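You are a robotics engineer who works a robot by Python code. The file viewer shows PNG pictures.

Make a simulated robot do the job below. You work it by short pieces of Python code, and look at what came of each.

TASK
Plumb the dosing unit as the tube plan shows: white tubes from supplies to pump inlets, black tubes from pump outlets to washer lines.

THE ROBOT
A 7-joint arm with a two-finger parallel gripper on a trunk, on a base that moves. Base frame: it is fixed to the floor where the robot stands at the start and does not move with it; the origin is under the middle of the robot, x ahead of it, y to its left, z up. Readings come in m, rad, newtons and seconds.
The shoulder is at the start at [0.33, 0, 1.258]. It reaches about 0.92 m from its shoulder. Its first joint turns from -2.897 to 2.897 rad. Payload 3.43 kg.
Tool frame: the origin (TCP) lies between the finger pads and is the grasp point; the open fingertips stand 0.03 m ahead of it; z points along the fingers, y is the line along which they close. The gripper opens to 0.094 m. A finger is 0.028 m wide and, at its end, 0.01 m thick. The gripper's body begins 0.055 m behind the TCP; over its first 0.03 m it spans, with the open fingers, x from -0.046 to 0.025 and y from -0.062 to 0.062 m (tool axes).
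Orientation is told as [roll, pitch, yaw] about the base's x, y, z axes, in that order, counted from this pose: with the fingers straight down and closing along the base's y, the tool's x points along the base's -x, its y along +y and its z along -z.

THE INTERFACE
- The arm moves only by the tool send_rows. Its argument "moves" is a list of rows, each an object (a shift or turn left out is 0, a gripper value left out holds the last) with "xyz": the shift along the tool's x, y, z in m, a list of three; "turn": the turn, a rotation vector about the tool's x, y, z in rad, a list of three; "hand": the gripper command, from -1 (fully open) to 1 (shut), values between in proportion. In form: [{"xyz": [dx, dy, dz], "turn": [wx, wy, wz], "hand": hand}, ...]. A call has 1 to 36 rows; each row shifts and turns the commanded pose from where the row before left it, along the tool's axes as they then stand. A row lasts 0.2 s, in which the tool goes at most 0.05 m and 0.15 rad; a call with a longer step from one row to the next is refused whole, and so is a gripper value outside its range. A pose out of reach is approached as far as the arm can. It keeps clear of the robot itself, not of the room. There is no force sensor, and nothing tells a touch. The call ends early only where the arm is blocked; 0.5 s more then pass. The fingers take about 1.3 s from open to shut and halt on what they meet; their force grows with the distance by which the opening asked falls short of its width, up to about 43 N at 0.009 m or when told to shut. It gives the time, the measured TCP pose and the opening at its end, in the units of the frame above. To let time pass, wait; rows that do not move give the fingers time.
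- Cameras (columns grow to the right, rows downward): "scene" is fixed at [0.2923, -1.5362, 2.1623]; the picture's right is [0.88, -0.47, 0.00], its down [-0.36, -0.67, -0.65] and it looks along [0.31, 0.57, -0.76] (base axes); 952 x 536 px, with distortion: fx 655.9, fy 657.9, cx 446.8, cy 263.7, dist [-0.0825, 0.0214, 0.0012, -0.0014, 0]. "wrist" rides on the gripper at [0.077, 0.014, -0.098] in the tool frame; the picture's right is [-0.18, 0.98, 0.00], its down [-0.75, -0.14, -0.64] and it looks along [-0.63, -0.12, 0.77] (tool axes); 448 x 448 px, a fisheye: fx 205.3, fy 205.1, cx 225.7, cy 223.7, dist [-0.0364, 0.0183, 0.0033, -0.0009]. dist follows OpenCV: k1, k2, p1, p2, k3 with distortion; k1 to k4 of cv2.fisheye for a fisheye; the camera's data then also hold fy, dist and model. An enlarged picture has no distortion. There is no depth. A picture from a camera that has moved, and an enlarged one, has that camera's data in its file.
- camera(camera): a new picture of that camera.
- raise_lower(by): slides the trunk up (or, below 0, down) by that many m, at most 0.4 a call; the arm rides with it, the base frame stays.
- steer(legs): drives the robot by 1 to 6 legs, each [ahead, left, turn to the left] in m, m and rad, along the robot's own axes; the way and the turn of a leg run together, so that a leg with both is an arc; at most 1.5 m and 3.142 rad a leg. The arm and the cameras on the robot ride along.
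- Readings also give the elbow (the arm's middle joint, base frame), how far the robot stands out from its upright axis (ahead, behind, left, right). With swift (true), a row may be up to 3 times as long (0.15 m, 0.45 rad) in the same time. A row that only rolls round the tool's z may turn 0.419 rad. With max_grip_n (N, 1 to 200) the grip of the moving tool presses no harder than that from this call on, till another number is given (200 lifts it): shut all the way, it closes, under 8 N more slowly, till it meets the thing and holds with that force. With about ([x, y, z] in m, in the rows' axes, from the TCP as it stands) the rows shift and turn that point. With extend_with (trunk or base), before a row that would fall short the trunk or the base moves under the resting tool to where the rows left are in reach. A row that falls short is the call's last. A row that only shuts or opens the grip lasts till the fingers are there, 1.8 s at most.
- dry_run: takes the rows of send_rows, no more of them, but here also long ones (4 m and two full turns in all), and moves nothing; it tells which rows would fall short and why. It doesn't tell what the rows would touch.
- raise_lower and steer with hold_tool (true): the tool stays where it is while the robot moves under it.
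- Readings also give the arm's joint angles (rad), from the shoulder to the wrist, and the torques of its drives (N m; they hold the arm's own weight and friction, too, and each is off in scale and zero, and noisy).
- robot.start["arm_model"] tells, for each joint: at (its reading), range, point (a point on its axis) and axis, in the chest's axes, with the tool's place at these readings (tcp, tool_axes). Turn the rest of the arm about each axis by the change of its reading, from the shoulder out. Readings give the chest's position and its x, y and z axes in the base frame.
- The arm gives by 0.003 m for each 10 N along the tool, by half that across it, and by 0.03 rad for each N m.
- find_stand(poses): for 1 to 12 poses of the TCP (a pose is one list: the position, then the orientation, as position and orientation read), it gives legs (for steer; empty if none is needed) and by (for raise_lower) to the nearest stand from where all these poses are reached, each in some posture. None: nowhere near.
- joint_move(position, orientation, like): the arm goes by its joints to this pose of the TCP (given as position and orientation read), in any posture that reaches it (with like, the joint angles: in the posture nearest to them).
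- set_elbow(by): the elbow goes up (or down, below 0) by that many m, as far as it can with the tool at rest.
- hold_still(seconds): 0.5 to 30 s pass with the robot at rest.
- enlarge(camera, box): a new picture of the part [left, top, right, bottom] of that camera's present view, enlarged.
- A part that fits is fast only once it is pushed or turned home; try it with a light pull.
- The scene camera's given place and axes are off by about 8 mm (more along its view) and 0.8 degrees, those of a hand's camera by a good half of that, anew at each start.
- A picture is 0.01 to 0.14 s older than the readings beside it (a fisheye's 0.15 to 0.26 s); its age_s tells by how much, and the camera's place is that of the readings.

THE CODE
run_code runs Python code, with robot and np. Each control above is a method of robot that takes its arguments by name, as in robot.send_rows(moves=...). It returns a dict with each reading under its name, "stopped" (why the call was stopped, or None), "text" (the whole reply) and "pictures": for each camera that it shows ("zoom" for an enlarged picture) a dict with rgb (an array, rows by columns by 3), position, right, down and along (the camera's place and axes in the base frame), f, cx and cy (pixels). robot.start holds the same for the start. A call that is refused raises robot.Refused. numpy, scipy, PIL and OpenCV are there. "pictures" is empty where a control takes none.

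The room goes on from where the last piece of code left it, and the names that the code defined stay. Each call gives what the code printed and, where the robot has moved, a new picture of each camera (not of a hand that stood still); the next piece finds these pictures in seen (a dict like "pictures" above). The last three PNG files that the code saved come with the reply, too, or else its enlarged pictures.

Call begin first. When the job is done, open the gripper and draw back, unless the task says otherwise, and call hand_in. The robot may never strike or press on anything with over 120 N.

Request:
begin()

```text
The code runs in /workdir/runs/start0.
time_s: 0.0
position: [0.364, -0.409, 1.2266]
orientation: [0.001, 0.0, -0.001]
opening: 0.0941
joint angles: [2.407, 1.63, -1.047, 2.192, 1.944, -1.951, -0.126]
joint torques: [-0.05, 17.4, 8.65, -1.37, -0.97, -0.13, 0.18]
elbow: [0.0772, -0.2733, 1.2981]
trunk travel left (down, up): [-0.453, 0.157]
robot x, y, heading: [-0.0007, -0.0024, -0.004]
stands out: [0.547, 0.45, 0.322, 0.47]
chest position: [0.3308, 0.0009, 1.2583]
chest axes: [[1.0, 0.0, 0.0], [0.0, 1.0, 0.0001], [0.0, -0.0001, 1.0]]
at 0 s; pictures: scene, wrist
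```

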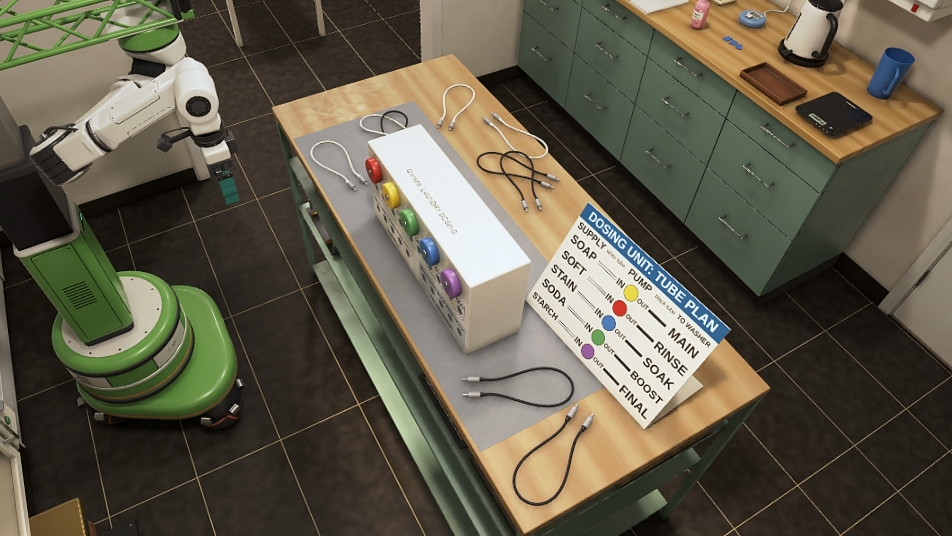

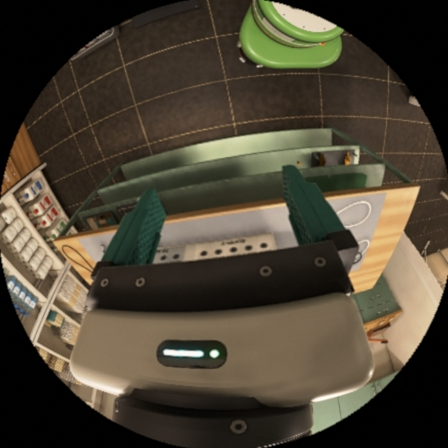

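```python
import json
print({k:(v if k not in ('pictures','text') else None) for k,v in robot.start.items()})
for k,p in robot.start['pictures'].items():
    print(k,{a:b for a,b in p.items() if a!='rgb'})
r=robot.enlarge(camera='scene',box=[510,190,750,440])
r=robot.enlarge(camera='scene',box=[340,140,540,360])
r=robot.enlarge(camera='scene',box=[290,70,590,240])
print(r['text'])
```

```text
{'stopped': None, 'text': None, 'time_s': 0.0, 'position': [0.364, -0.409, 1.2266], 'orientation': [0.001, 0.0, -0.001], 'opening': 0.0941, 'joint angles': [2.407, 1.63, -1.047, 2.192, 1.944, -1.951, -0.126], 'joint torques': [-0.05, 17.4, 8.65, -1.37, -0.97, -0.13, 0.18], 'elbow': [0.0772, -0.2733, 1.2981], 'trunk travel left (down, up)': [-0.453, 0.157], 'robot x, y, heading': [-0.0007, -0.0024, -0.004], 'stands out': [0.547, 0.45, 0.322, 0.47], 'chest position': [0.3308, 0.0009, 1.2583], 'chest axes': [[1.0, 0.0, 0.0], [0.0, 1.0, 0.0001], [0.0, -0.0001, 1.0]], 'pictures': None, 'arm_model': {'at': [2.40733, 1.62926, -1.04702, 2.19283, 1.9436, -1.9518, -0.12531], 'range': [[-2.86234, 2.86234], [-1.15192, 2.16421], [-2.56563, 2.56563], [0.03491, 2.56563], [-2.86234, 2.86234], [-2.00713, 2.00713], [-3.00197, 3.00197]], 'point': [[-0.0001, 0.0001, 0.1002], [-0.0001, 0.0001, 0.0002], [-0.0825, -0.0743, 0.0067], [-0.2524, -0.2714, 0.0407], [-0.1649, -0.3177, 0.0925], [0.033, -0.4079, 0.1757], [0.033, -0.408, 0.1057]], 'axis': [[0.0, -0.0001, -1.0], [-0.67, 0.7424, -0.0001], [-0.7411, -0.6688, 0.0585], [-0.2976, 0.4053, 0.8644], [0.9209, -0.1167, 0.3718], [-0.1259, -0.992, 0.0005], [-0.0001, -0.0005, -1.0]], 'slides': [False, False, False, False, False, False, False], 'tcp': [0.033, -0.408, -0.0293], 'tool_axes': [[-1.0, 0.001, 0.0001], [0.001, 1.0, -0.0005], [-0.0001, -0.0005, -1.0]]}}
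scene {'position': array([ 0.2923, -1.5362,  2.1623]), 'right': array([ 0.8813, -0.4726,  0.    ]), 'down': array([-0.359 , -0.6695, -0.6502]), 'along': array([ 0.3073,  0.573 , -0.7597]), 'f': 655.9, 'cx': 446.8, 'cy': 263.7, 'fy': 657.9, 'dist': array([-0.0825,  0.0214,  0.0012, -0.0014,  0.    ]), 'model': 'radial', 'age_s': 0.031}
wrist {'position': array([ 0.2867, -0.3944,  1.3258]), 'right': array([1.851e-01, 9.827e-01, 5.000e-04]), 'down': array([ 0.7538, -0.1424,  0.6415]), 'along': array([ 0.6305, -0.1184, -0.7672]), 'f': 205.3, 'cx': 225.7, 'cy': 223.7, 'fy': 205.1, 'dist': array([-0.0364,  0.0183,  0.0033, -0.0009]), 'model': 'fisheye', 'age_s': 0.179}
3.12 times; it has an f, cx and cy of its own
at 0 s; pictures: 002_zoom.png, 003_zoom.png, 004_zoom.png
```

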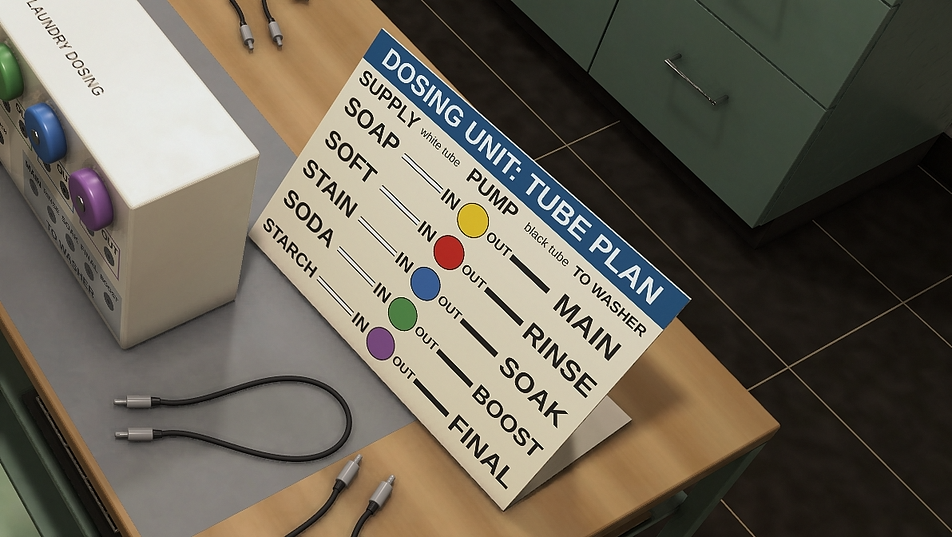

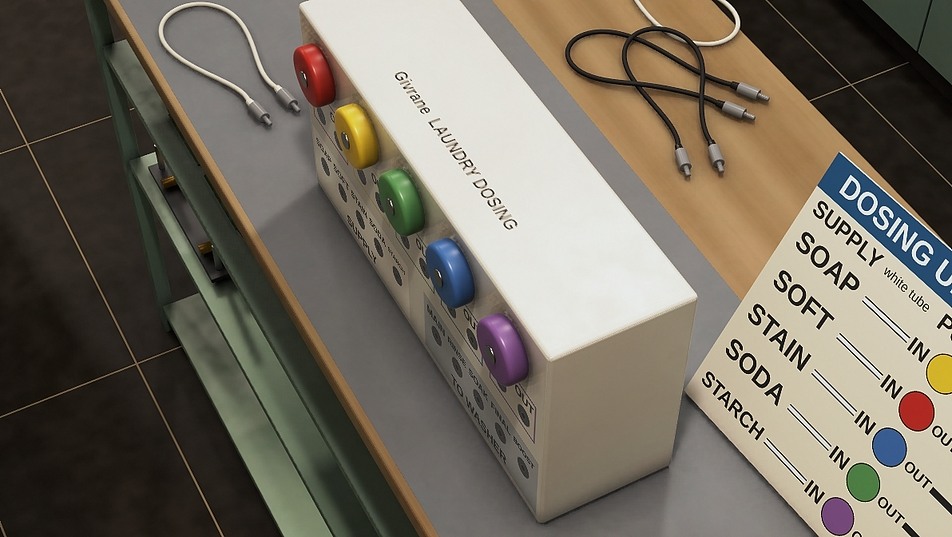

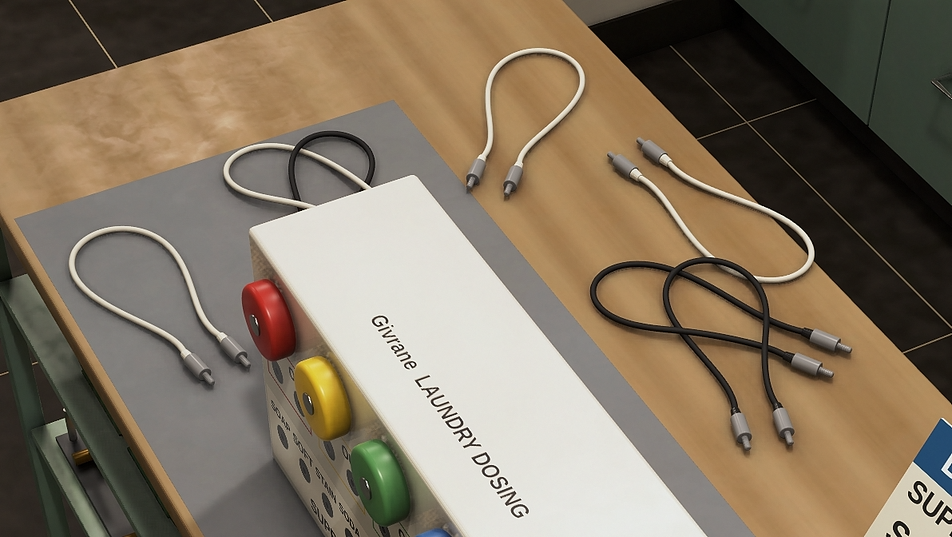

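```python
import cv2, time
from PIL import Image, ImageDraw
from scipy.spatial.transform import Rotation as Rot
from scipy.optimize import least_squares
np.set_printoptions(precision=4,suppress=True,linewidth=160)
def camR(p): 
    M=np.array([p['right'],p['down'],p['along']],float).T
    U,S,Vt=np.linalg.svd(M); return U@Vt
def Kof(p): return np.array([[p['f'],0,p['cx']],[0,p.get('fy',p['f']),p['cy']],[0,0,1.]])
def rayc(p,uv):
    uv=np.array(uv,float).reshape(-1,1,2); m=p.get('model')
    if m=='fisheye':
        k=p['dist']; x=(uv[:,0,0]-p['cx'])/p['f']; y=(uv[:,0,1]-p['cy'])/p['fy']; td=np.hypot(x,y); t=td.copy()
        for _ in range(20): t=td/(1+k[0]*t**2+k[1]*t**4+k[2]*t**6+k[3]*t**8)
        s=np.sin(t)/np.maximum(td,1e-9); d=np.stack([x*s,y*s,np.cos(t)],1)
    else:
        n=cv2.undistortPoints(uv,Kof(p),np.array(p['dist'],float) if m=='radial' else None)[:,0]
        d=np.c_[n,np.ones(len(n))]; d/=np.linalg.norm(d,axis=1)[:,None]
    return d
def ray(p,uv):
    d=rayc(p,uv)@camR(p).T
    return d[0] if np.ndim(uv)==1 else d
def proj(p,X):
    X1=np.array(X,float).reshape(-1,3); c=(X1-p['position'])@camR(p); m=p.get('model')
    if m=='fisheye':
        k=p['dist']; r=np.hypot(c[:,0],c[:,1]); t=np.arctan2(r,c[:,2]); td=t*(1+k[0]*t**2+k[1]*t**4+k[2]*t**6+k[3]*t**8)
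        uv=np.stack([p['cx']+p['f']*td*c[:,0]/np.maximum(r,1e-12),p['cy']+p['fy']*td*c[:,1]/np.maximum(r,1e-12)],1)
    else:
        uv=cv2.projectPoints(c,np.zeros(3),np.zeros(3),Kof(p),np.array(p['dist'],float) if m=='radial' else None)[0][:,0]
    return uv[0] if np.ndim(X)==1 else uv
def onplane(p,uv,val,ax=2):
    d=ray(p,uv); o=np.array(p['position'])
    return o+d*((val-o[ax])/d[...,ax])[...,None] if d.ndim>1 else o+d*(val-o[ax])/d[ax]
def tri(obs):
    A=np.zeros((3,3));b=np.zeros(3)
    for p,uv in obs:
        d=ray(p,uv);M=np.eye(3)-np.outer(d,d);A+=M;b+=M@p['position']
    X=np.linalg.solve(A,b)
    return X,[float(np.round(np.linalg.norm(np.cross(X-p['position'],ray(p,uv))),4)) for p,uv in obs]
S0=robot.start['pictures']['scene'];W0=robot.start['pictures']['wrist']
print(tri([(S0,(273,107)),(W0,(418,187))]))
print(tri([(S0,(523,535)),(W0,(53,240))]))
print(tri([(S0,(294,139)),(W0,(382,192))]))
for z in (0.8,0.85,0.9):
  print(z,onplane(S0,[(273,107),(523,535),(452,55),(769,389),(467,353),(521,331),(375,215)],z))
Image.fromarray(W0['rgb']).resize((1344,1344),Image.LANCZOS).save('w.png')
print({a:b for a,b in r['pictures']['zoom'].items() if a!='rgb'})
```

```text
(array([0.6242, 0.2642, 0.8794]), [0.0173, 0.0173])
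(array([ 0.6203, -1.2374,  0.8617]), [0.0015, 0.0015])
(array([0.6184, 0.0478, 0.9001]), [0.0185, 0.0185])
0.8 [[ 0.6492  0.4077  0.8   ]
 [ 0.6374 -1.2228  0.8   ]
 [ 1.3531  0.3994  0.8   ]
 [ 1.339  -1.2213  0.8   ]
 [ 0.7512 -0.7853  0.8   ]
 [ 0.903  -0.793   0.8   ]
 [ 0.7467 -0.2448  0.8   ]]
0.85 [[ 0.6361  0.3364  0.85  ]
 [ 0.6247 -1.2343  0.85  ]
 [ 1.3142  0.3284  0.85  ]
 [ 1.3006 -1.2328  0.85  ]
 [ 0.7344 -0.8129  0.85  ]
 [ 0.8806 -0.8202  0.85  ]
 [ 0.7301 -0.2922  0.85  ]]
0.9 [[ 0.623   0.265   0.9   ]
 [ 0.612  -1.2458  0.9   ]
 [ 1.2753  0.2573  0.9   ]
 [ 1.2622 -1.2444  0.9   ]
 [ 0.7176 -0.8404  0.9   ]
 [ 0.8582 -0.8475  0.9   ]
 [ 0.7134 -0.3396  0.9   ]]
{'position': array([ 0.2923, -1.5362,  2.1623]), 'right': array([ 0.8813, -0.4726,  0.    ]), 'down': array([-0.359 , -0.6695, -0.6502]), 'along': array([ 0.3073,  0.573 , -0.7597]), 'f': 2047.1, 'cx': 496.7, 'cy': 610.5, 'age_s': 0.031}
at 0 s; pictures: w.png
```

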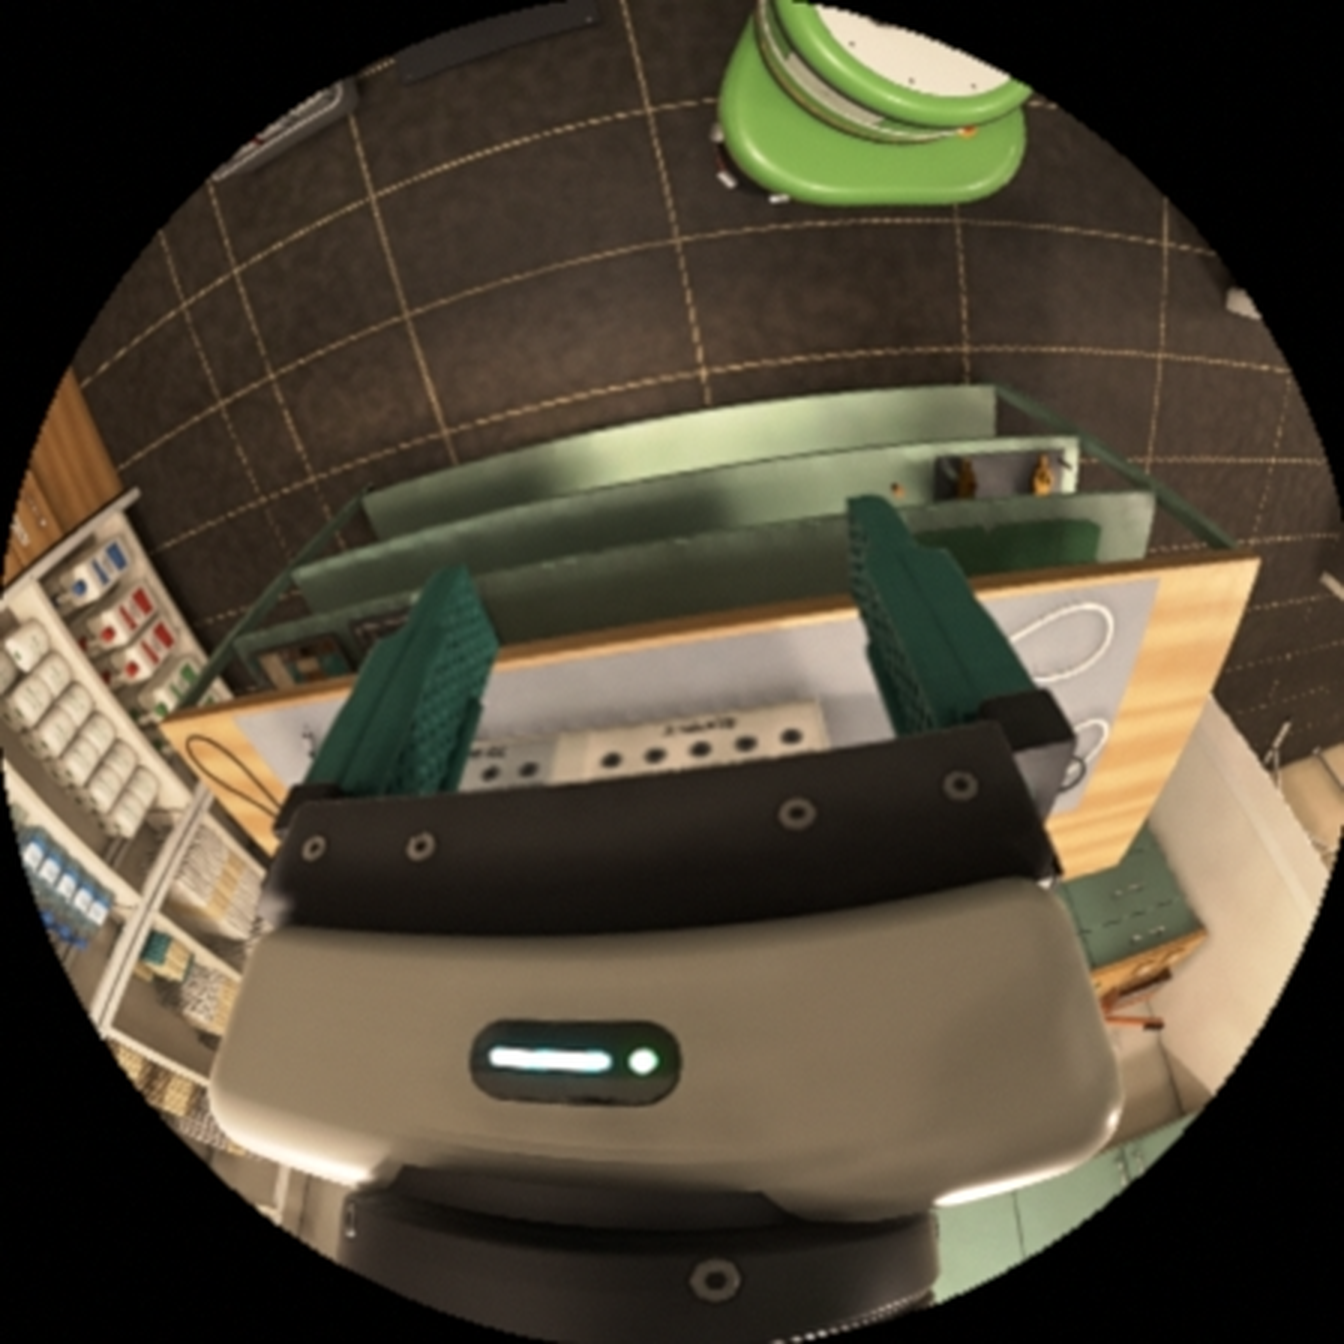

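```python
import os
R0=np.diag([-1.,1,-1])
def R_of(o): return Rot.from_euler('xyz',o).as_matrix()@R0
def o_of(R): return Rot.from_matrix(R@R0.T).as_euler('xyz')
AM=robot.start['arm_model']
qa=np.array(AM['at']);PT=np.array(AM['point']);AX=np.array(AM['axis']);AX/=np.linalg.norm(AX,axis=1)[:,None];QR=np.array(AM['range'])
def fk(q,full=False):
    R=np.eye(3);t=np.zeros(3);pts=[];axs=[]
    for i in range(7):
        pts.append(R@PT[i]+t);axs.append(R@AX[i])
        Ri=Rot.from_rotvec(AX[i]*(q[i]-qa[i])).as_matrix()
        t=t+R@(PT[i]-Ri@PT[i]);R=R@Ri
    p=R@np.array(AM['tcp'])+t;Rt=R@np.array(AM['tool_axes']).T
    return (p,Rt,np.array(pts),np.array(axs)) if full else (p,Rt)
print(fk(np.zeros(7),True))
ST=dict(robot.start)
def upd(r):
    global ST
    if 'position' in r: ST=r
    if r.get('stopped'): print('STOPPED:',r['stopped'])
    return r
def cur(): return np.array(ST['position']),R_of(ST['orientation'])
def show():
    print('t',ST['time_s'],'p',ST['position'],'o',ST['orientation'],'open',ST['opening'],'\n q',ST['joint angles'],'elbow',ST['elbow'],'base',ST['robot x, y, heading'],'chest',ST['chest position'])
def Rt(tilt,yaw=0,top=True):
    # fingers tilted from straight down toward heading yaw; top: camera on the upper/forward side
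    z=np.array([np.sin(tilt),0,-np.cos(tilt)]);x=np.array([np.cos(tilt),0,np.sin(tilt)])*(1 if top else -1)
    return Rot.from_euler('z',yaw).as_matrix()@np.array([x,np.cross(z,x),z]).T
for top in (True,False):
  R=Rt(np.radians(45),0,top)
  print(o_of(R))
  print(robot.find_stand(poses=[[0.70,y,z,*o_of(R)] for y in (-0.33,-0.8) for z in (0.92,1.02)])['text'])
```

```text
(array([-0.    , -0.0646, -0.9047]), array([[-1.    ,  0.0001,  0.    ],
       [ 0.0001,  1.    , -0.0001],
       [-0.    , -0.0001, -1.    ]]), array([[-0.0001,  0.0001,  0.1002],
       [-0.0001,  0.0001,  0.0002],
       [-0.0001,  0.0001, -0.111 ],
       [ 0.0375,  0.    , -0.3707],
       [-0.    ,  0.0001, -0.476 ],
       [-0.0001, -0.0646, -0.6997],
       [-0.    , -0.0646, -0.7697]]), array([[ 0.    , -0.0001, -1.    ],
       [-0.0001, -1.    ,  0.0001],
       [ 0.    , -0.0001, -1.    ],
       [-0.0001, -1.    ,  0.    ],
       [ 0.    , -0.0001, -1.    ],
       [-0.    , -1.    ,  0.    ],
       [ 0.    , -0.0001, -1.    ]]))
[0.     0.7854 3.1416]
legs: [[0.0, -0.3, 0.0]]
by: 0.0
[ 0.     -0.7854  0.    ]
legs: [[0.0, -0.3, 0.0]]
by: 0.0
at 0 s; pictures: scene, wrist
```

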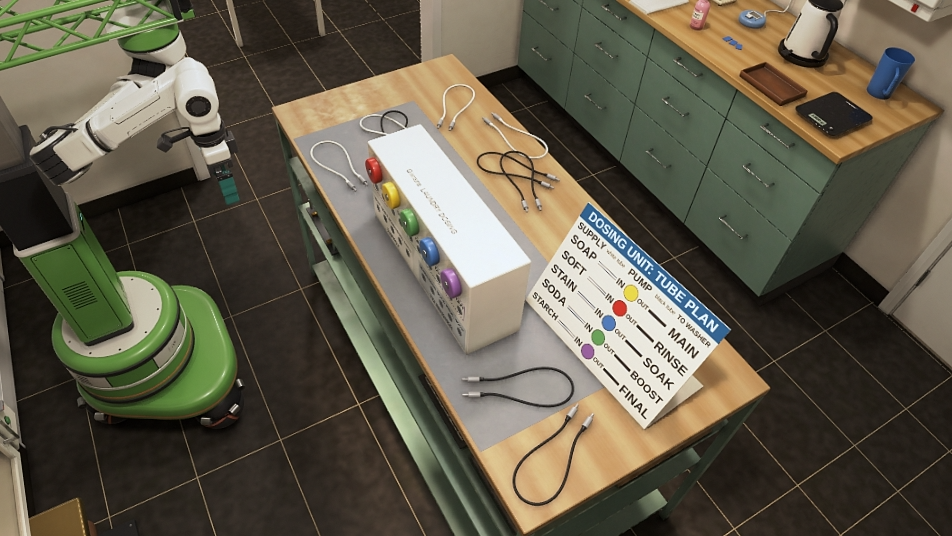

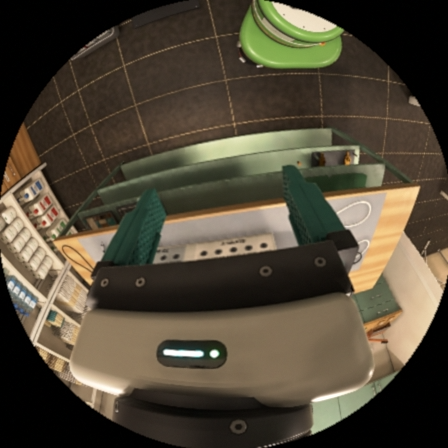

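```python
def rows_between(p0,Ra,p1,Rb,step=0.04,astep=0.12,hand=None,nmin=1):
    p0=np.array(p0,float);p1=np.array(p1,float)
    w=Rot.from_matrix(Ra.T@Rb).as_rotvec()
    n=int(max(nmin,np.ceil(np.linalg.norm(p1-p0)/step),np.ceil(np.linalg.norm(w)/astep)))
    rows=[];R=Ra
    for i in range(n):
        d=R.T@((p1-p0)/n);row={'xyz':[float(a) for a in d],'turn':[float(a) for a in w/n]}
        if hand is not None: row['hand']=float(hand)
        rows.append(row);R=R@Rot.from_rotvec(w/n).as_matrix()
    return rows
def path_rows(wps,start=None,**k):
    p,R=start or cur();rows=[]
    for p1,R1 in wps:
        p1=p if p1 is None else np.array(p1,float);R1=R if R1 is None else R1
        rows+=rows_between(p,R,p1,R1,**k);p,R=p1,R1
    return rows
def send(rows,**k):
    for i in range(0,len(rows),36):
        r=upd(robot.send_rows(moves=rows[i:i+36],**k))
        if r.get('stopped'): print(r['text']);raise RuntimeError('stopped')
    return r
def go(p=None,R=None,step=0.04,astep=0.12,hand=None,**k):
    r=send(path_rows([(p,R)],step=step,astep=astep,hand=hand),**k)
    if p is not None and np.linalg.norm(np.array(p)-cur()[0])>0.006: print('OFF',np.array(p)-cur()[0],r['text'][:300])
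    return r
def dry(wps):
    return robot.dry_run(moves=path_rows(wps,step=0.15,astep=0.4)[:36])['text']
def snap(c='wrist'): return robot.camera(camera=c)['pictures'][c]
def zoom(box,c='wrist'): return robot.enlarge(camera=c,box=[int(b) for b in box])['pictures']['zoom']
def save(p,name,s=1,pts=None):
    a=p['rgb'] if isinstance(p,dict) else p
    im=Image.fromarray(np.asarray(a,np.uint8))
    if s!=1: im=im.resize((int(im.width*s),int(im.height*s)),Image.LANCZOS)
    if pts is not None:
        d=ImageDraw.Draw(im)
        for u,v in np.array(pts).reshape(-1,2):
            u=(u+.5)*s-.5;v=(v+.5)*s-.5
            d.line([u-4,v,u+4,v],fill=(255,0,0));d.line([u,v-4,u,v+4],fill=(255,0,0))
    im.save(name)
R=Rt(np.radians(70),0,False)
print(dry([([0.55,-0.50,1.12],R)]))
```

```text
every row is in reach
at 0 s; pictures: scene, wrist
```

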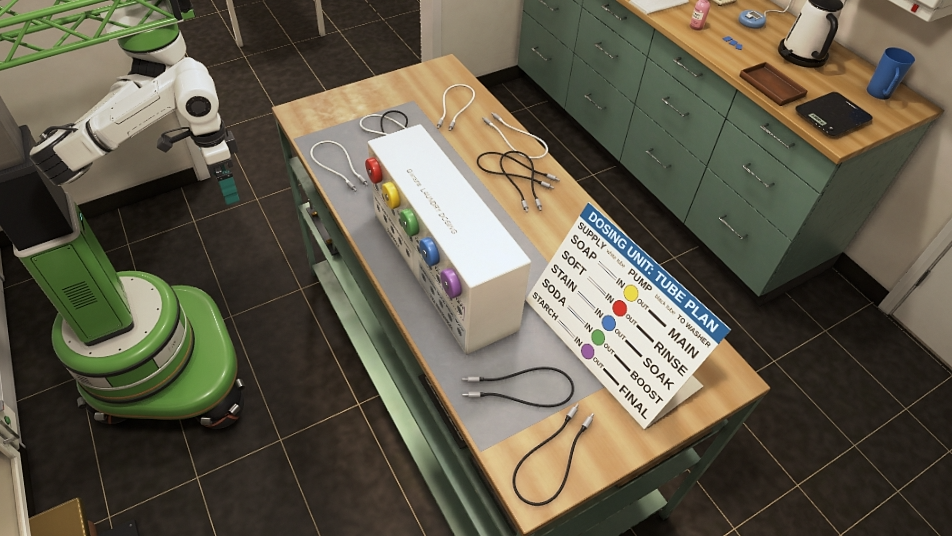

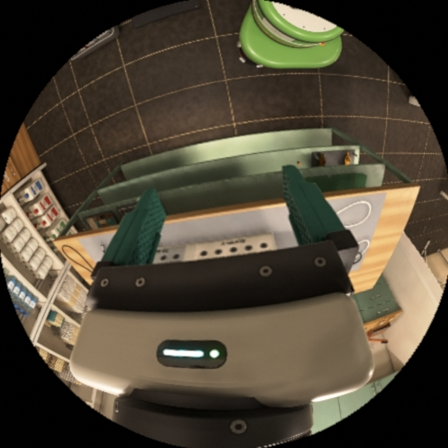

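```python
r=go([0.55,-0.50,1.12],R);show();print(r['text'])
A1=snap()
z=zoom([100,60,350,260]);print({a:b for a,b in z.items() if a!='rgb'},z['rgb'].shape)
```

```text
t 2.8 p [0.5457, -0.4977, 1.1229] o [-0.002, -1.218, 0.0] open 0.0941 
 q [2.251, 0.895, -1.052, 1.99, 1.674, -1.171, -0.538] elbow [0.1675, -0.2595, 1.0384] base [-0.0007, -0.0024, -0.004] chest [0.3307, 0.0009, 1.2578]
time_s: 2.8
position: [0.5457, -0.4977, 1.1229]
orientation: [-0.002, -1.218, 0.0]
opening: 0.0941
joint angles: [2.251, 0.895, -1.052, 1.99, 1.674, -1.171, -0.538]
joint torques: [0.11, 17.56, 7.39, 5.22, -0.23, 0.84, 0.11]
elbow: [0.1675, -0.2595, 1.0384]
joints allow a turn about the tool's z of: [4.189, -2.443]
trunk travel left (down, up): [-0.453, 0.157]
robot x, y, heading: [-0.0007, -0.0024, -0.004]
stands out: [0.58, 0.45, 0.322, 0.561]
chest position: [0.3307, 0.0009, 1.2578]
chest axes: [[1.0, 0.0, 0.0], [0.0, 1.0, 0.0001], [0.0, -0.0001, 1.0]]
{'position': array([ 0.4296, -0.4849,  1.0841]), 'right': array([0.0641, 0.983 , 0.172 ]), 'down': array([-0.3429, -0.1401,  0.9288]), 'along': array([ 0.9372, -0.1185,  0.328 ]), 'f': 227.0, 'cx': 225.7, 'cy': 347.4, 'age_s': 0.184} (448, 448, 3)
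at 3 s; pictures: scene, wrist, 012_zoom.png
```

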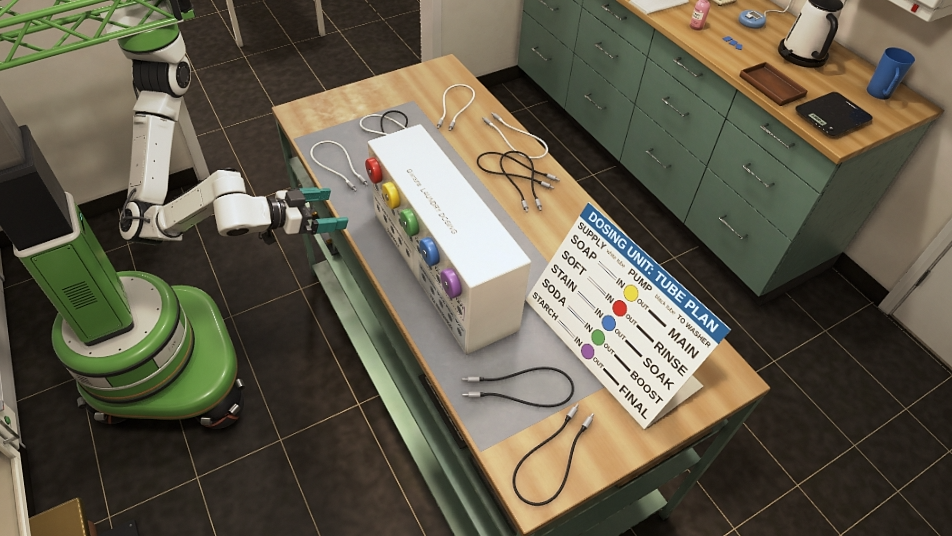

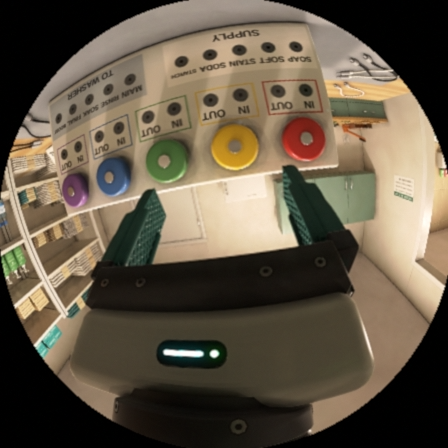

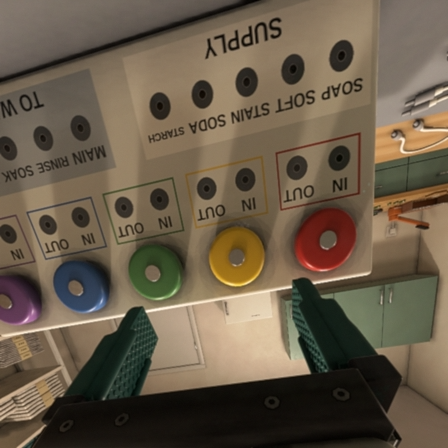

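```python
for i in range(3):
    upd(robot.hold_still(seconds=0.5));show();print(snap()['position'])
def rect(p,o,ex,ey,w,h,res):
    # resample a picture on a plane: origin o, axes ex (cols), ey (rows), size w,h m
    u,v=np.meshgrid(np.arange(int(w/res))*res,np.arange(int(h/res))*res)
    X=np.array(o)+u[...,None]*np.array(ex)+v[...,None]*np.array(ey)
    uv=proj(p,X.reshape(-1,3)).reshape(u.shape+(2,)).astype(np.float32)
    c=(X-p['position'])@camR(p)[:,2]
    if p.get('model')!='fisheye': uv[c<=0]=-10
    return cv2.remap(p['rgb'],uv[...,0],uv[...,1],cv2.INTER_CUBIC)
z1=zoom([235,20,315,100]);z2=zoom([45,60,145,160]);z3=zoom([330,40,410,120])
im=np.hstack([cv2.resize(z['rgb'][::-1,::-1],None,fx=1.5,fy=1.5,interpolation=cv2.INTER_CUBIC) for z in (z1,z2,z3)])
save(im,'a.png')
z=zoom([455,360,605,440],'scene');save(z,'b.png')
```

```text
t 3.3 p [0.5456, -0.4976, 1.1229] o [-0.002, -1.216, -0.002] open 0.0941 
 q [2.253, 0.895, -1.052, 1.991, 1.672, -1.171, -0.536] elbow [0.1679, -0.2548, 1.0446] base [-0.0007, -0.0024, -0.004] chest [0.3308, 0.0009, 1.2578]
[ 0.4294 -0.4847  1.0842]
t 3.8 p [0.5455, -0.4976, 1.1229] o [-0.002, -1.216, 0.0] open 0.0941 
 q [2.253, 0.895, -1.052, 1.991, 1.672, -1.171, -0.536] elbow [0.1639, -0.2555, 1.0403] base [-0.0007, -0.0024, -0.004] chest [0.3308, 0.0009, 1.2578]
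[ 0.4294 -0.4847  1.0843]
t 4.3 p [0.5455, -0.4977, 1.1229] o [-0.002, -1.216, 0.0] open 0.0941 
 q [2.253, 0.895, -1.052, 1.991, 1.672, -1.171, -0.536] elbow [0.1639, -0.2555, 1.0403] base [-0.0007, -0.0024, -0.004] chest [0.3308, 0.0009, 1.2578]
[ 0.4294 -0.4847  1.0843]
at 4 s; pictures: scene, wrist, b.png
```

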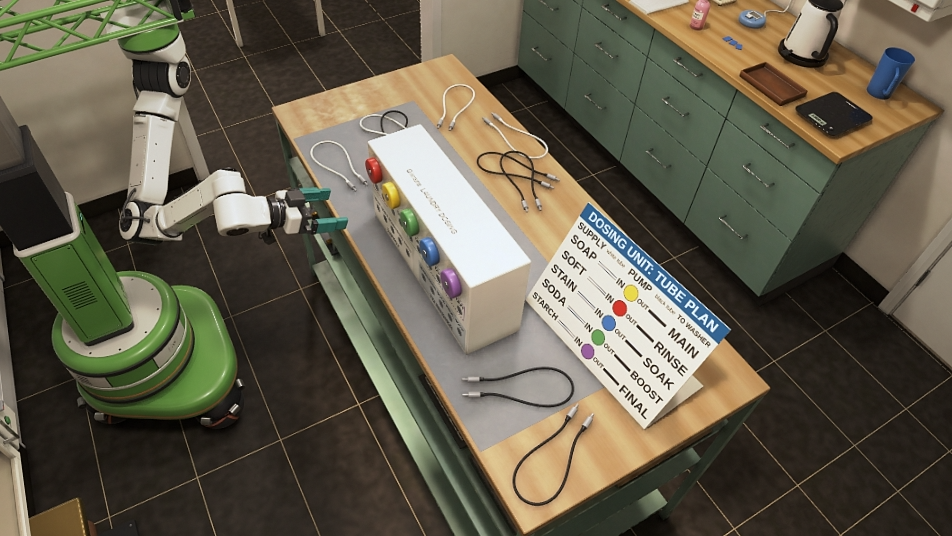

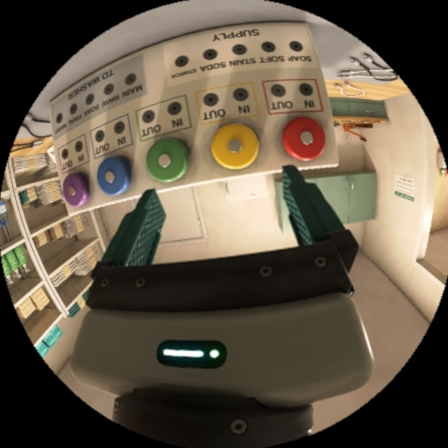

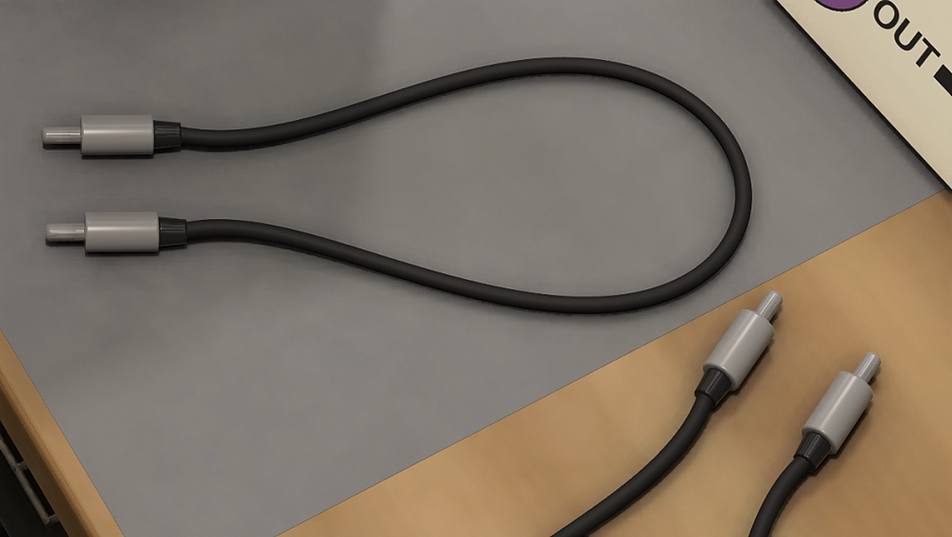

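View /workdir/runs/start0/a.png

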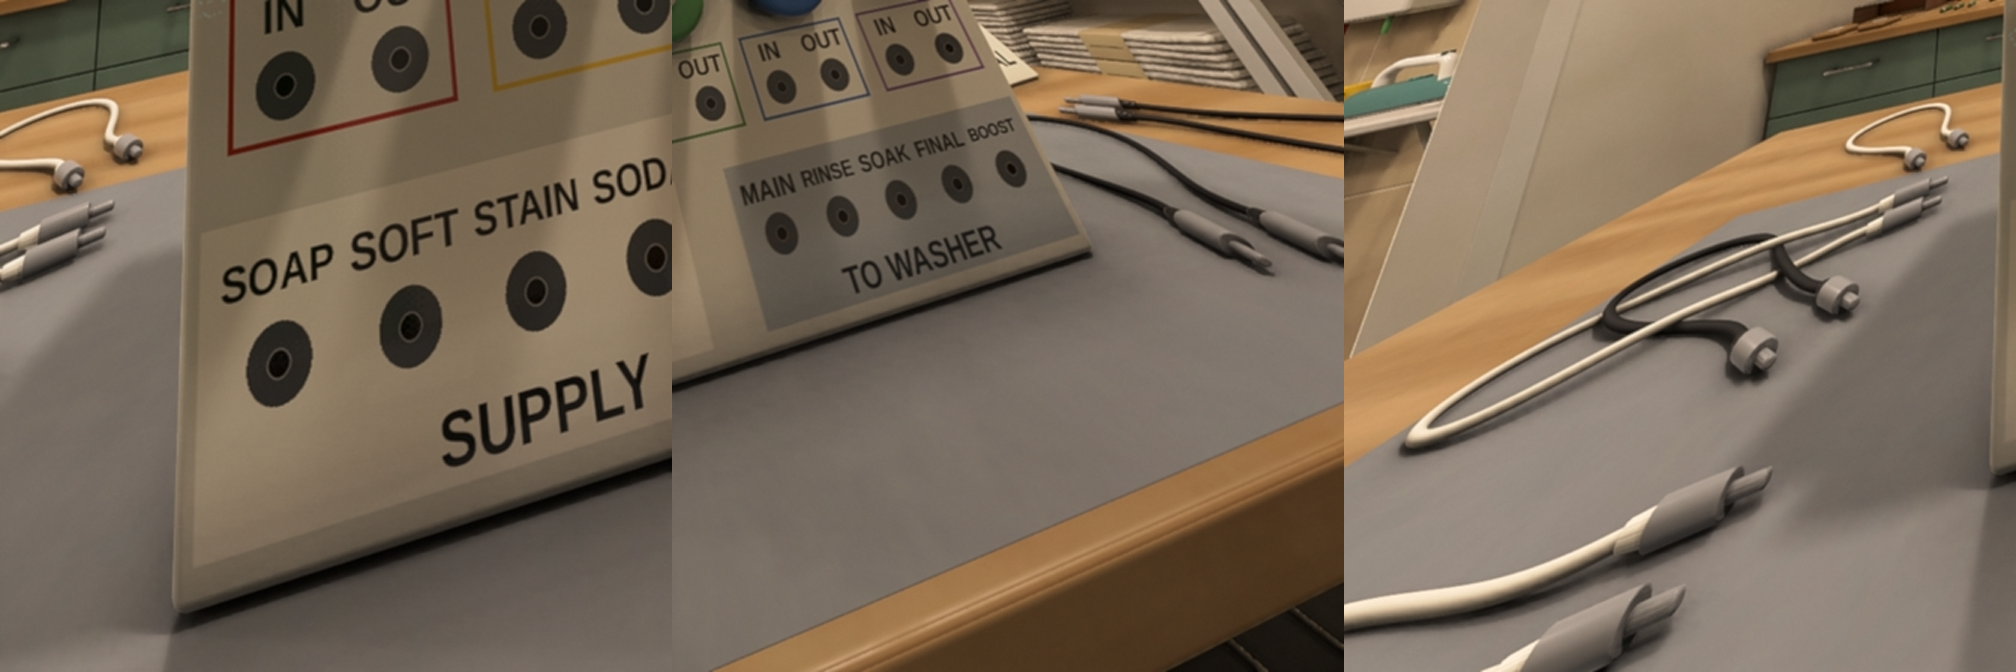

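```python
print(os.getcwd(),os.listdir('.'))
print(tri([(W0,(263.7,245.3)),(A1,(296,46))]),tri([(W0,(204,253.7)),(A1,(181,61))]))
print(onplane(z,[(43,137),(81,136),(153,135),(180,135),(117,116),(117,154),(62,127),(62,148),(560,57),(560,74)],0.877))
for s,w in ((robot.start,W0),(ST,snap())):
    p=np.array(s['position']);R=R_of(s['orientation'])
    pf,Rf=fk(s['joint angles']);pf=pf+s['chest position']
    print('cam in tool',R.T@(w['position']-p),'cam in fk',Rf.T@(w['position']-pf),'fk-p',pf-p);print(R.T@camR(w));print(Rf.T@camR(w))
```

```text
/workdir/runs/start0 ['now.json', '.link', '.new', 'a.png', '.mark', 'w.png', '.shown', 'printed.txt', 'pics', 'b.png']
(array([ 0.7235, -0.3657,  0.9192]), [0.0021, 0.0021]) (array([ 0.7208, -0.5423,  0.9221]), [0.0009, 0.0009])
[[ 0.6804 -0.8839  0.877 ]
 [ 0.6926 -0.89    0.877 ]
 [ 0.7155 -0.9018  0.877 ]
 [ 0.724  -0.9063  0.877 ]
 [ 0.708  -0.8889  0.877 ]
 [ 0.7003 -0.9024  0.877 ]
 [ 0.6884 -0.8835  0.877 ]
 [ 0.6842 -0.891   0.877 ]
 [ 0.8618 -0.9435  0.877 ]
 [ 0.8578 -0.9494  0.877 ]]
cam in tool [ 0.0773  0.0146 -0.0992] cam in fk [ 0.0773  0.0127 -0.0966] fk-p [0.     0.0018 0.0026]
[[-0.1842 -0.754  -0.6306]
 [ 0.9829 -0.141  -0.1185]
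 [ 0.0005 -0.6416  0.767 ]]
[[-0.1846 -0.7542 -0.6301]
 [ 0.9828 -0.1423 -0.1177]
 [-0.0009 -0.641   0.7675]]
cam in tool [ 0.0765  0.0128 -0.0955] cam in fk [ 0.0774  0.0125 -0.097 ] fk-p [0.0017 0.0001 0.0005]
[[-0.1839 -0.7527 -0.6321]
 [ 0.9829 -0.1412 -0.1179]
 [-0.0005 -0.643   0.7658]]
[[-0.1825 -0.7542 -0.6308]
 [ 0.9832 -0.1407 -0.1163]
 [-0.001  -0.6414  0.7672]]
at 4 s; pictures: none, as the robot has not moved
```

```python
r=upd(robot.send_rows(moves=[{'hand':0.7}]));print(r['opening'],r['pictures'].keys())
zz=zoom([205,160,365,250],'scene')
p,R=cur()
pts=[p+R@np.array(a) for a in ([0,0,0],[0,0,0.03],[0.077,0.014,-0.098],[-0.046,-0.062,-0.055],[0.025,-0.062,-0.055],[-0.046,0.062,-0.055],[0,0,-0.135],[0,0,-0.205])]
save(zz,'a.png',1,proj(zz,pts))
zw=zoom([160,150,290,280]);save(zw,'b.png',2,proj(zw,[p+R@np.array(a) for a in ([0,0,0],[0,0,0.03],[0.014,0.007,0.03],[0.014,-0.007,0.03],[-0.014,0.007,0.03],[-0.014,-0.007,0.03])]))
```

```text
0.0146 dict_keys([])
at 6 s; pictures: scene, wrist, a.png, b.png
```

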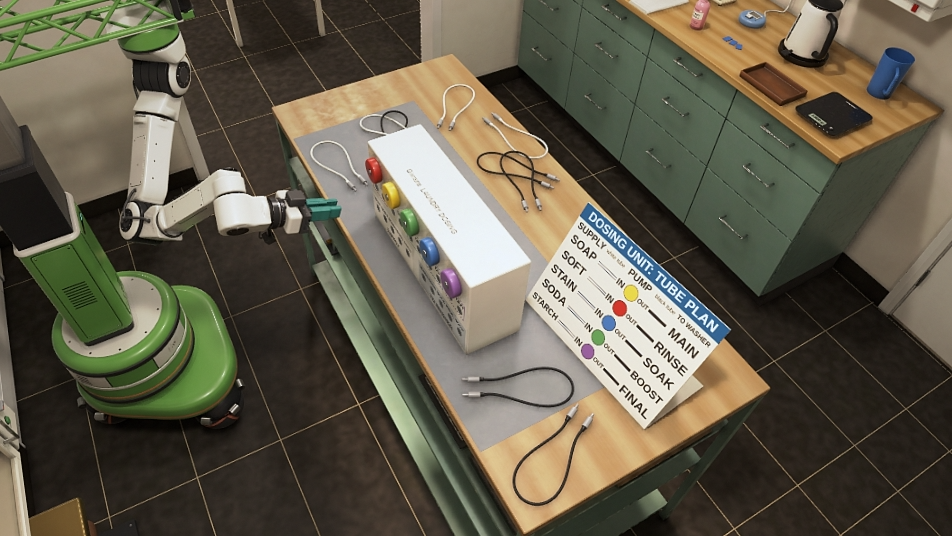

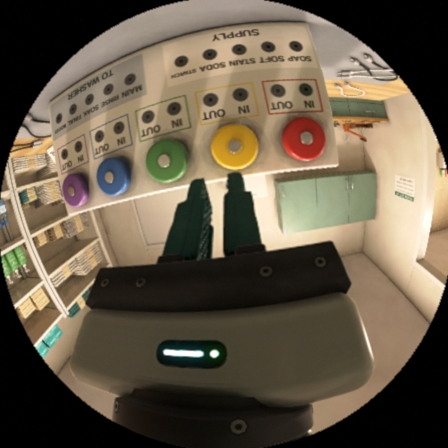

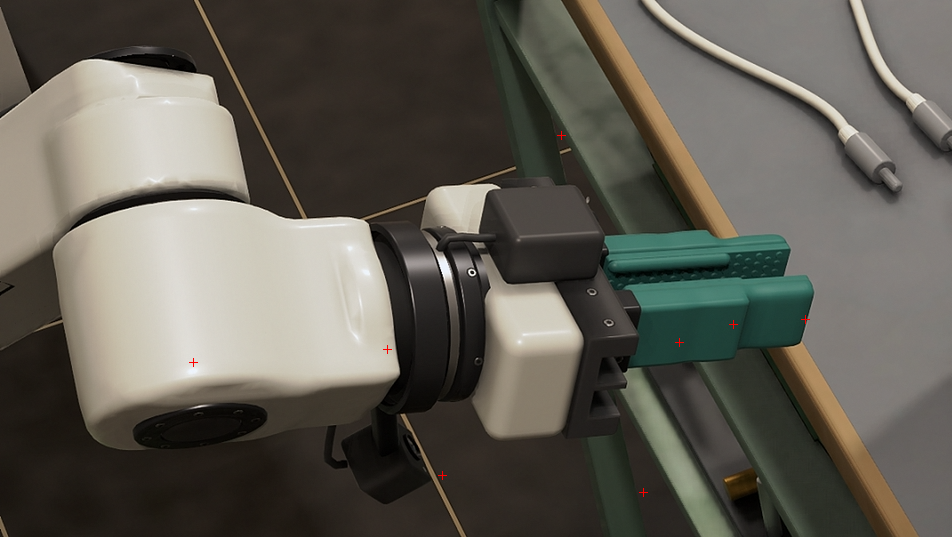

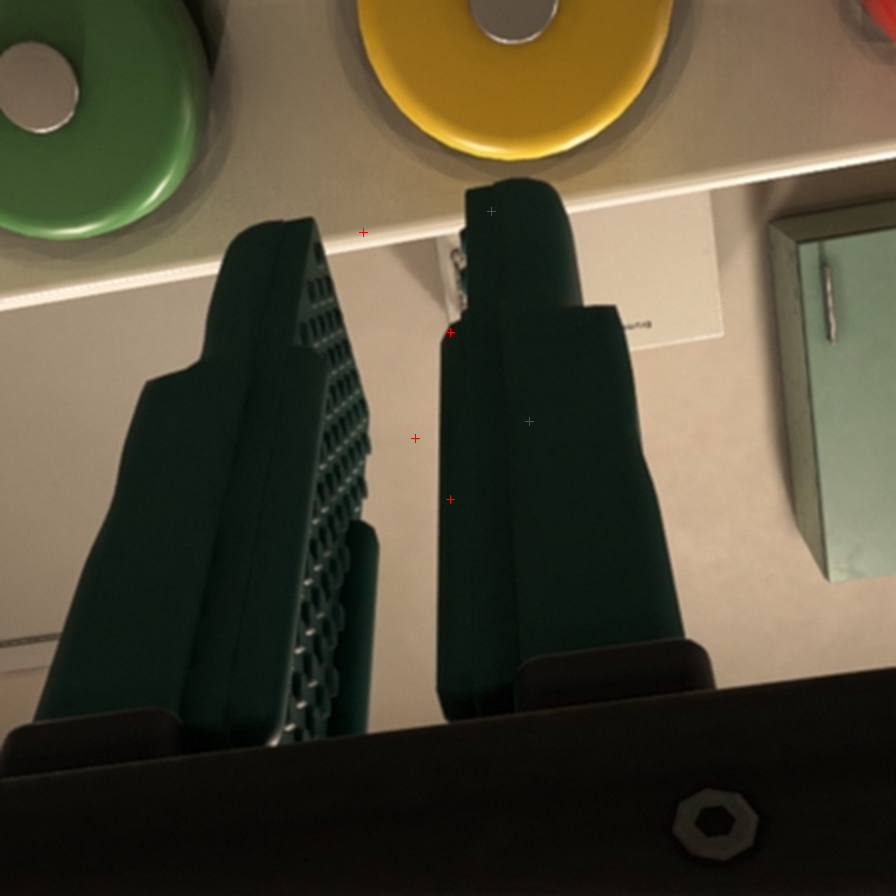

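```python
px={'SOAP':(296,46),'SOFT':(268.5,47),'STAIN':(239,50),'SODA':(210,55),'STARCH':(181,61),
'MAIN':(130,79),'RINSE':(109,89),'SOAK':(89.5,99),'FINAL':(73,109),'BOOST':(59,118),
'red_in':(306,90),'red_out':(278,91),'yellow_in':(241,95),'yellow_out':(211,99.5),'green_in':(175,108.5),'green_out':(148.5,117),
'blue_in':(119,128),'blue_out':(100,137),'purple_in':(78.5,147.5),'purple_out':(65,154.5)}
SK={k:onplane(A1,v,0.722,0) for k,v in px.items()}
for k,v in SK.items(): print(k,v)
LOG=[]
def views(boxes):
    out=[zoom(b) for b in boxes]
    LOG.append((dict(ST),{a:b for a,b in out[0].items() if a!='rgb'}))
    return out
def boxes_for(w,pts,size=110,lim=215):
    uv=proj(w,np.array(pts));ok=np.hypot(uv[:,0]-224,uv[:,1]-224)<lim
    uv=uv[ok];bs=[]
    while len(uv):
        a=uv[np.argmin(uv[:,0])];m=(uv[:,0]<a[0]+size*0.7)&(abs(uv[:,1]-a[1])<size*0.35)
        c=(uv[m].min(0)+uv[m].max(0))/2;c=np.clip(c,size/2,448-size/2)
        bs.append([c[0]-size/2,c[1]-size/2,c[0]+size/2,c[1]+size/2]);uv=uv[~m]
    return bs
CAL=[]
def calview():
    upd(robot.hold_still(seconds=0.5));w=snap()
    bs=boxes_for(w,list(SK.values()),lim=195)
    CAL.append((w,views(bs)));return w
w=calview();print(len(CAL[-1][1]),[ (z['f'],z['cx'],z['cy']) for z in CAL[-1][1]])
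save(np.hstack([z['rgb'] for z in CAL[-1][1]][:3]),'a.png')
```

```text
SOAP [ 0.722  -0.3681  0.9218]
SOFT [ 0.722  -0.4116  0.9226]
STAIN [ 0.722  -0.4561  0.9231]
SODA [ 0.722  -0.4993  0.9235]
STARCH [ 0.722  -0.5434  0.9218]
MAIN [ 0.722  -0.6305  0.922 ]
RINSE [ 0.722  -0.6728  0.9227]
SOAK [ 0.722  -0.7177  0.9222]
FINAL [ 0.722  -0.7618  0.9226]
BOOST [ 0.722  -0.8053  0.9223]
red_in [ 0.722  -0.3707  1.0001]
red_out [ 0.722  -0.4138  1.    ]
yellow_in [ 0.722  -0.4675  1.0003]
yellow_out [ 0.722  -0.5102  0.9993]
green_in [ 0.722  -0.5641  0.9999]
green_out [ 0.722  -0.6075  1.0005]
blue_in [ 0.722  -0.6627  1.0004]
blue_out [ 0.722  -0.7046  1.0018]
purple_in [ 0.722  -0.7605  1.0019]
purple_out [ 0.722  -0.8022  1.0015]
6 [(223.4, 478.9, 478.9), (245.5, 526.4, 526.4), (472.7, 291.4, 608.3), (179.9, 385.5, 385.5), (209.1, -0.6, 448.2), (355.7, 25.2, 590.4)]
at 6 s; pictures: scene, wrist, a.png
```

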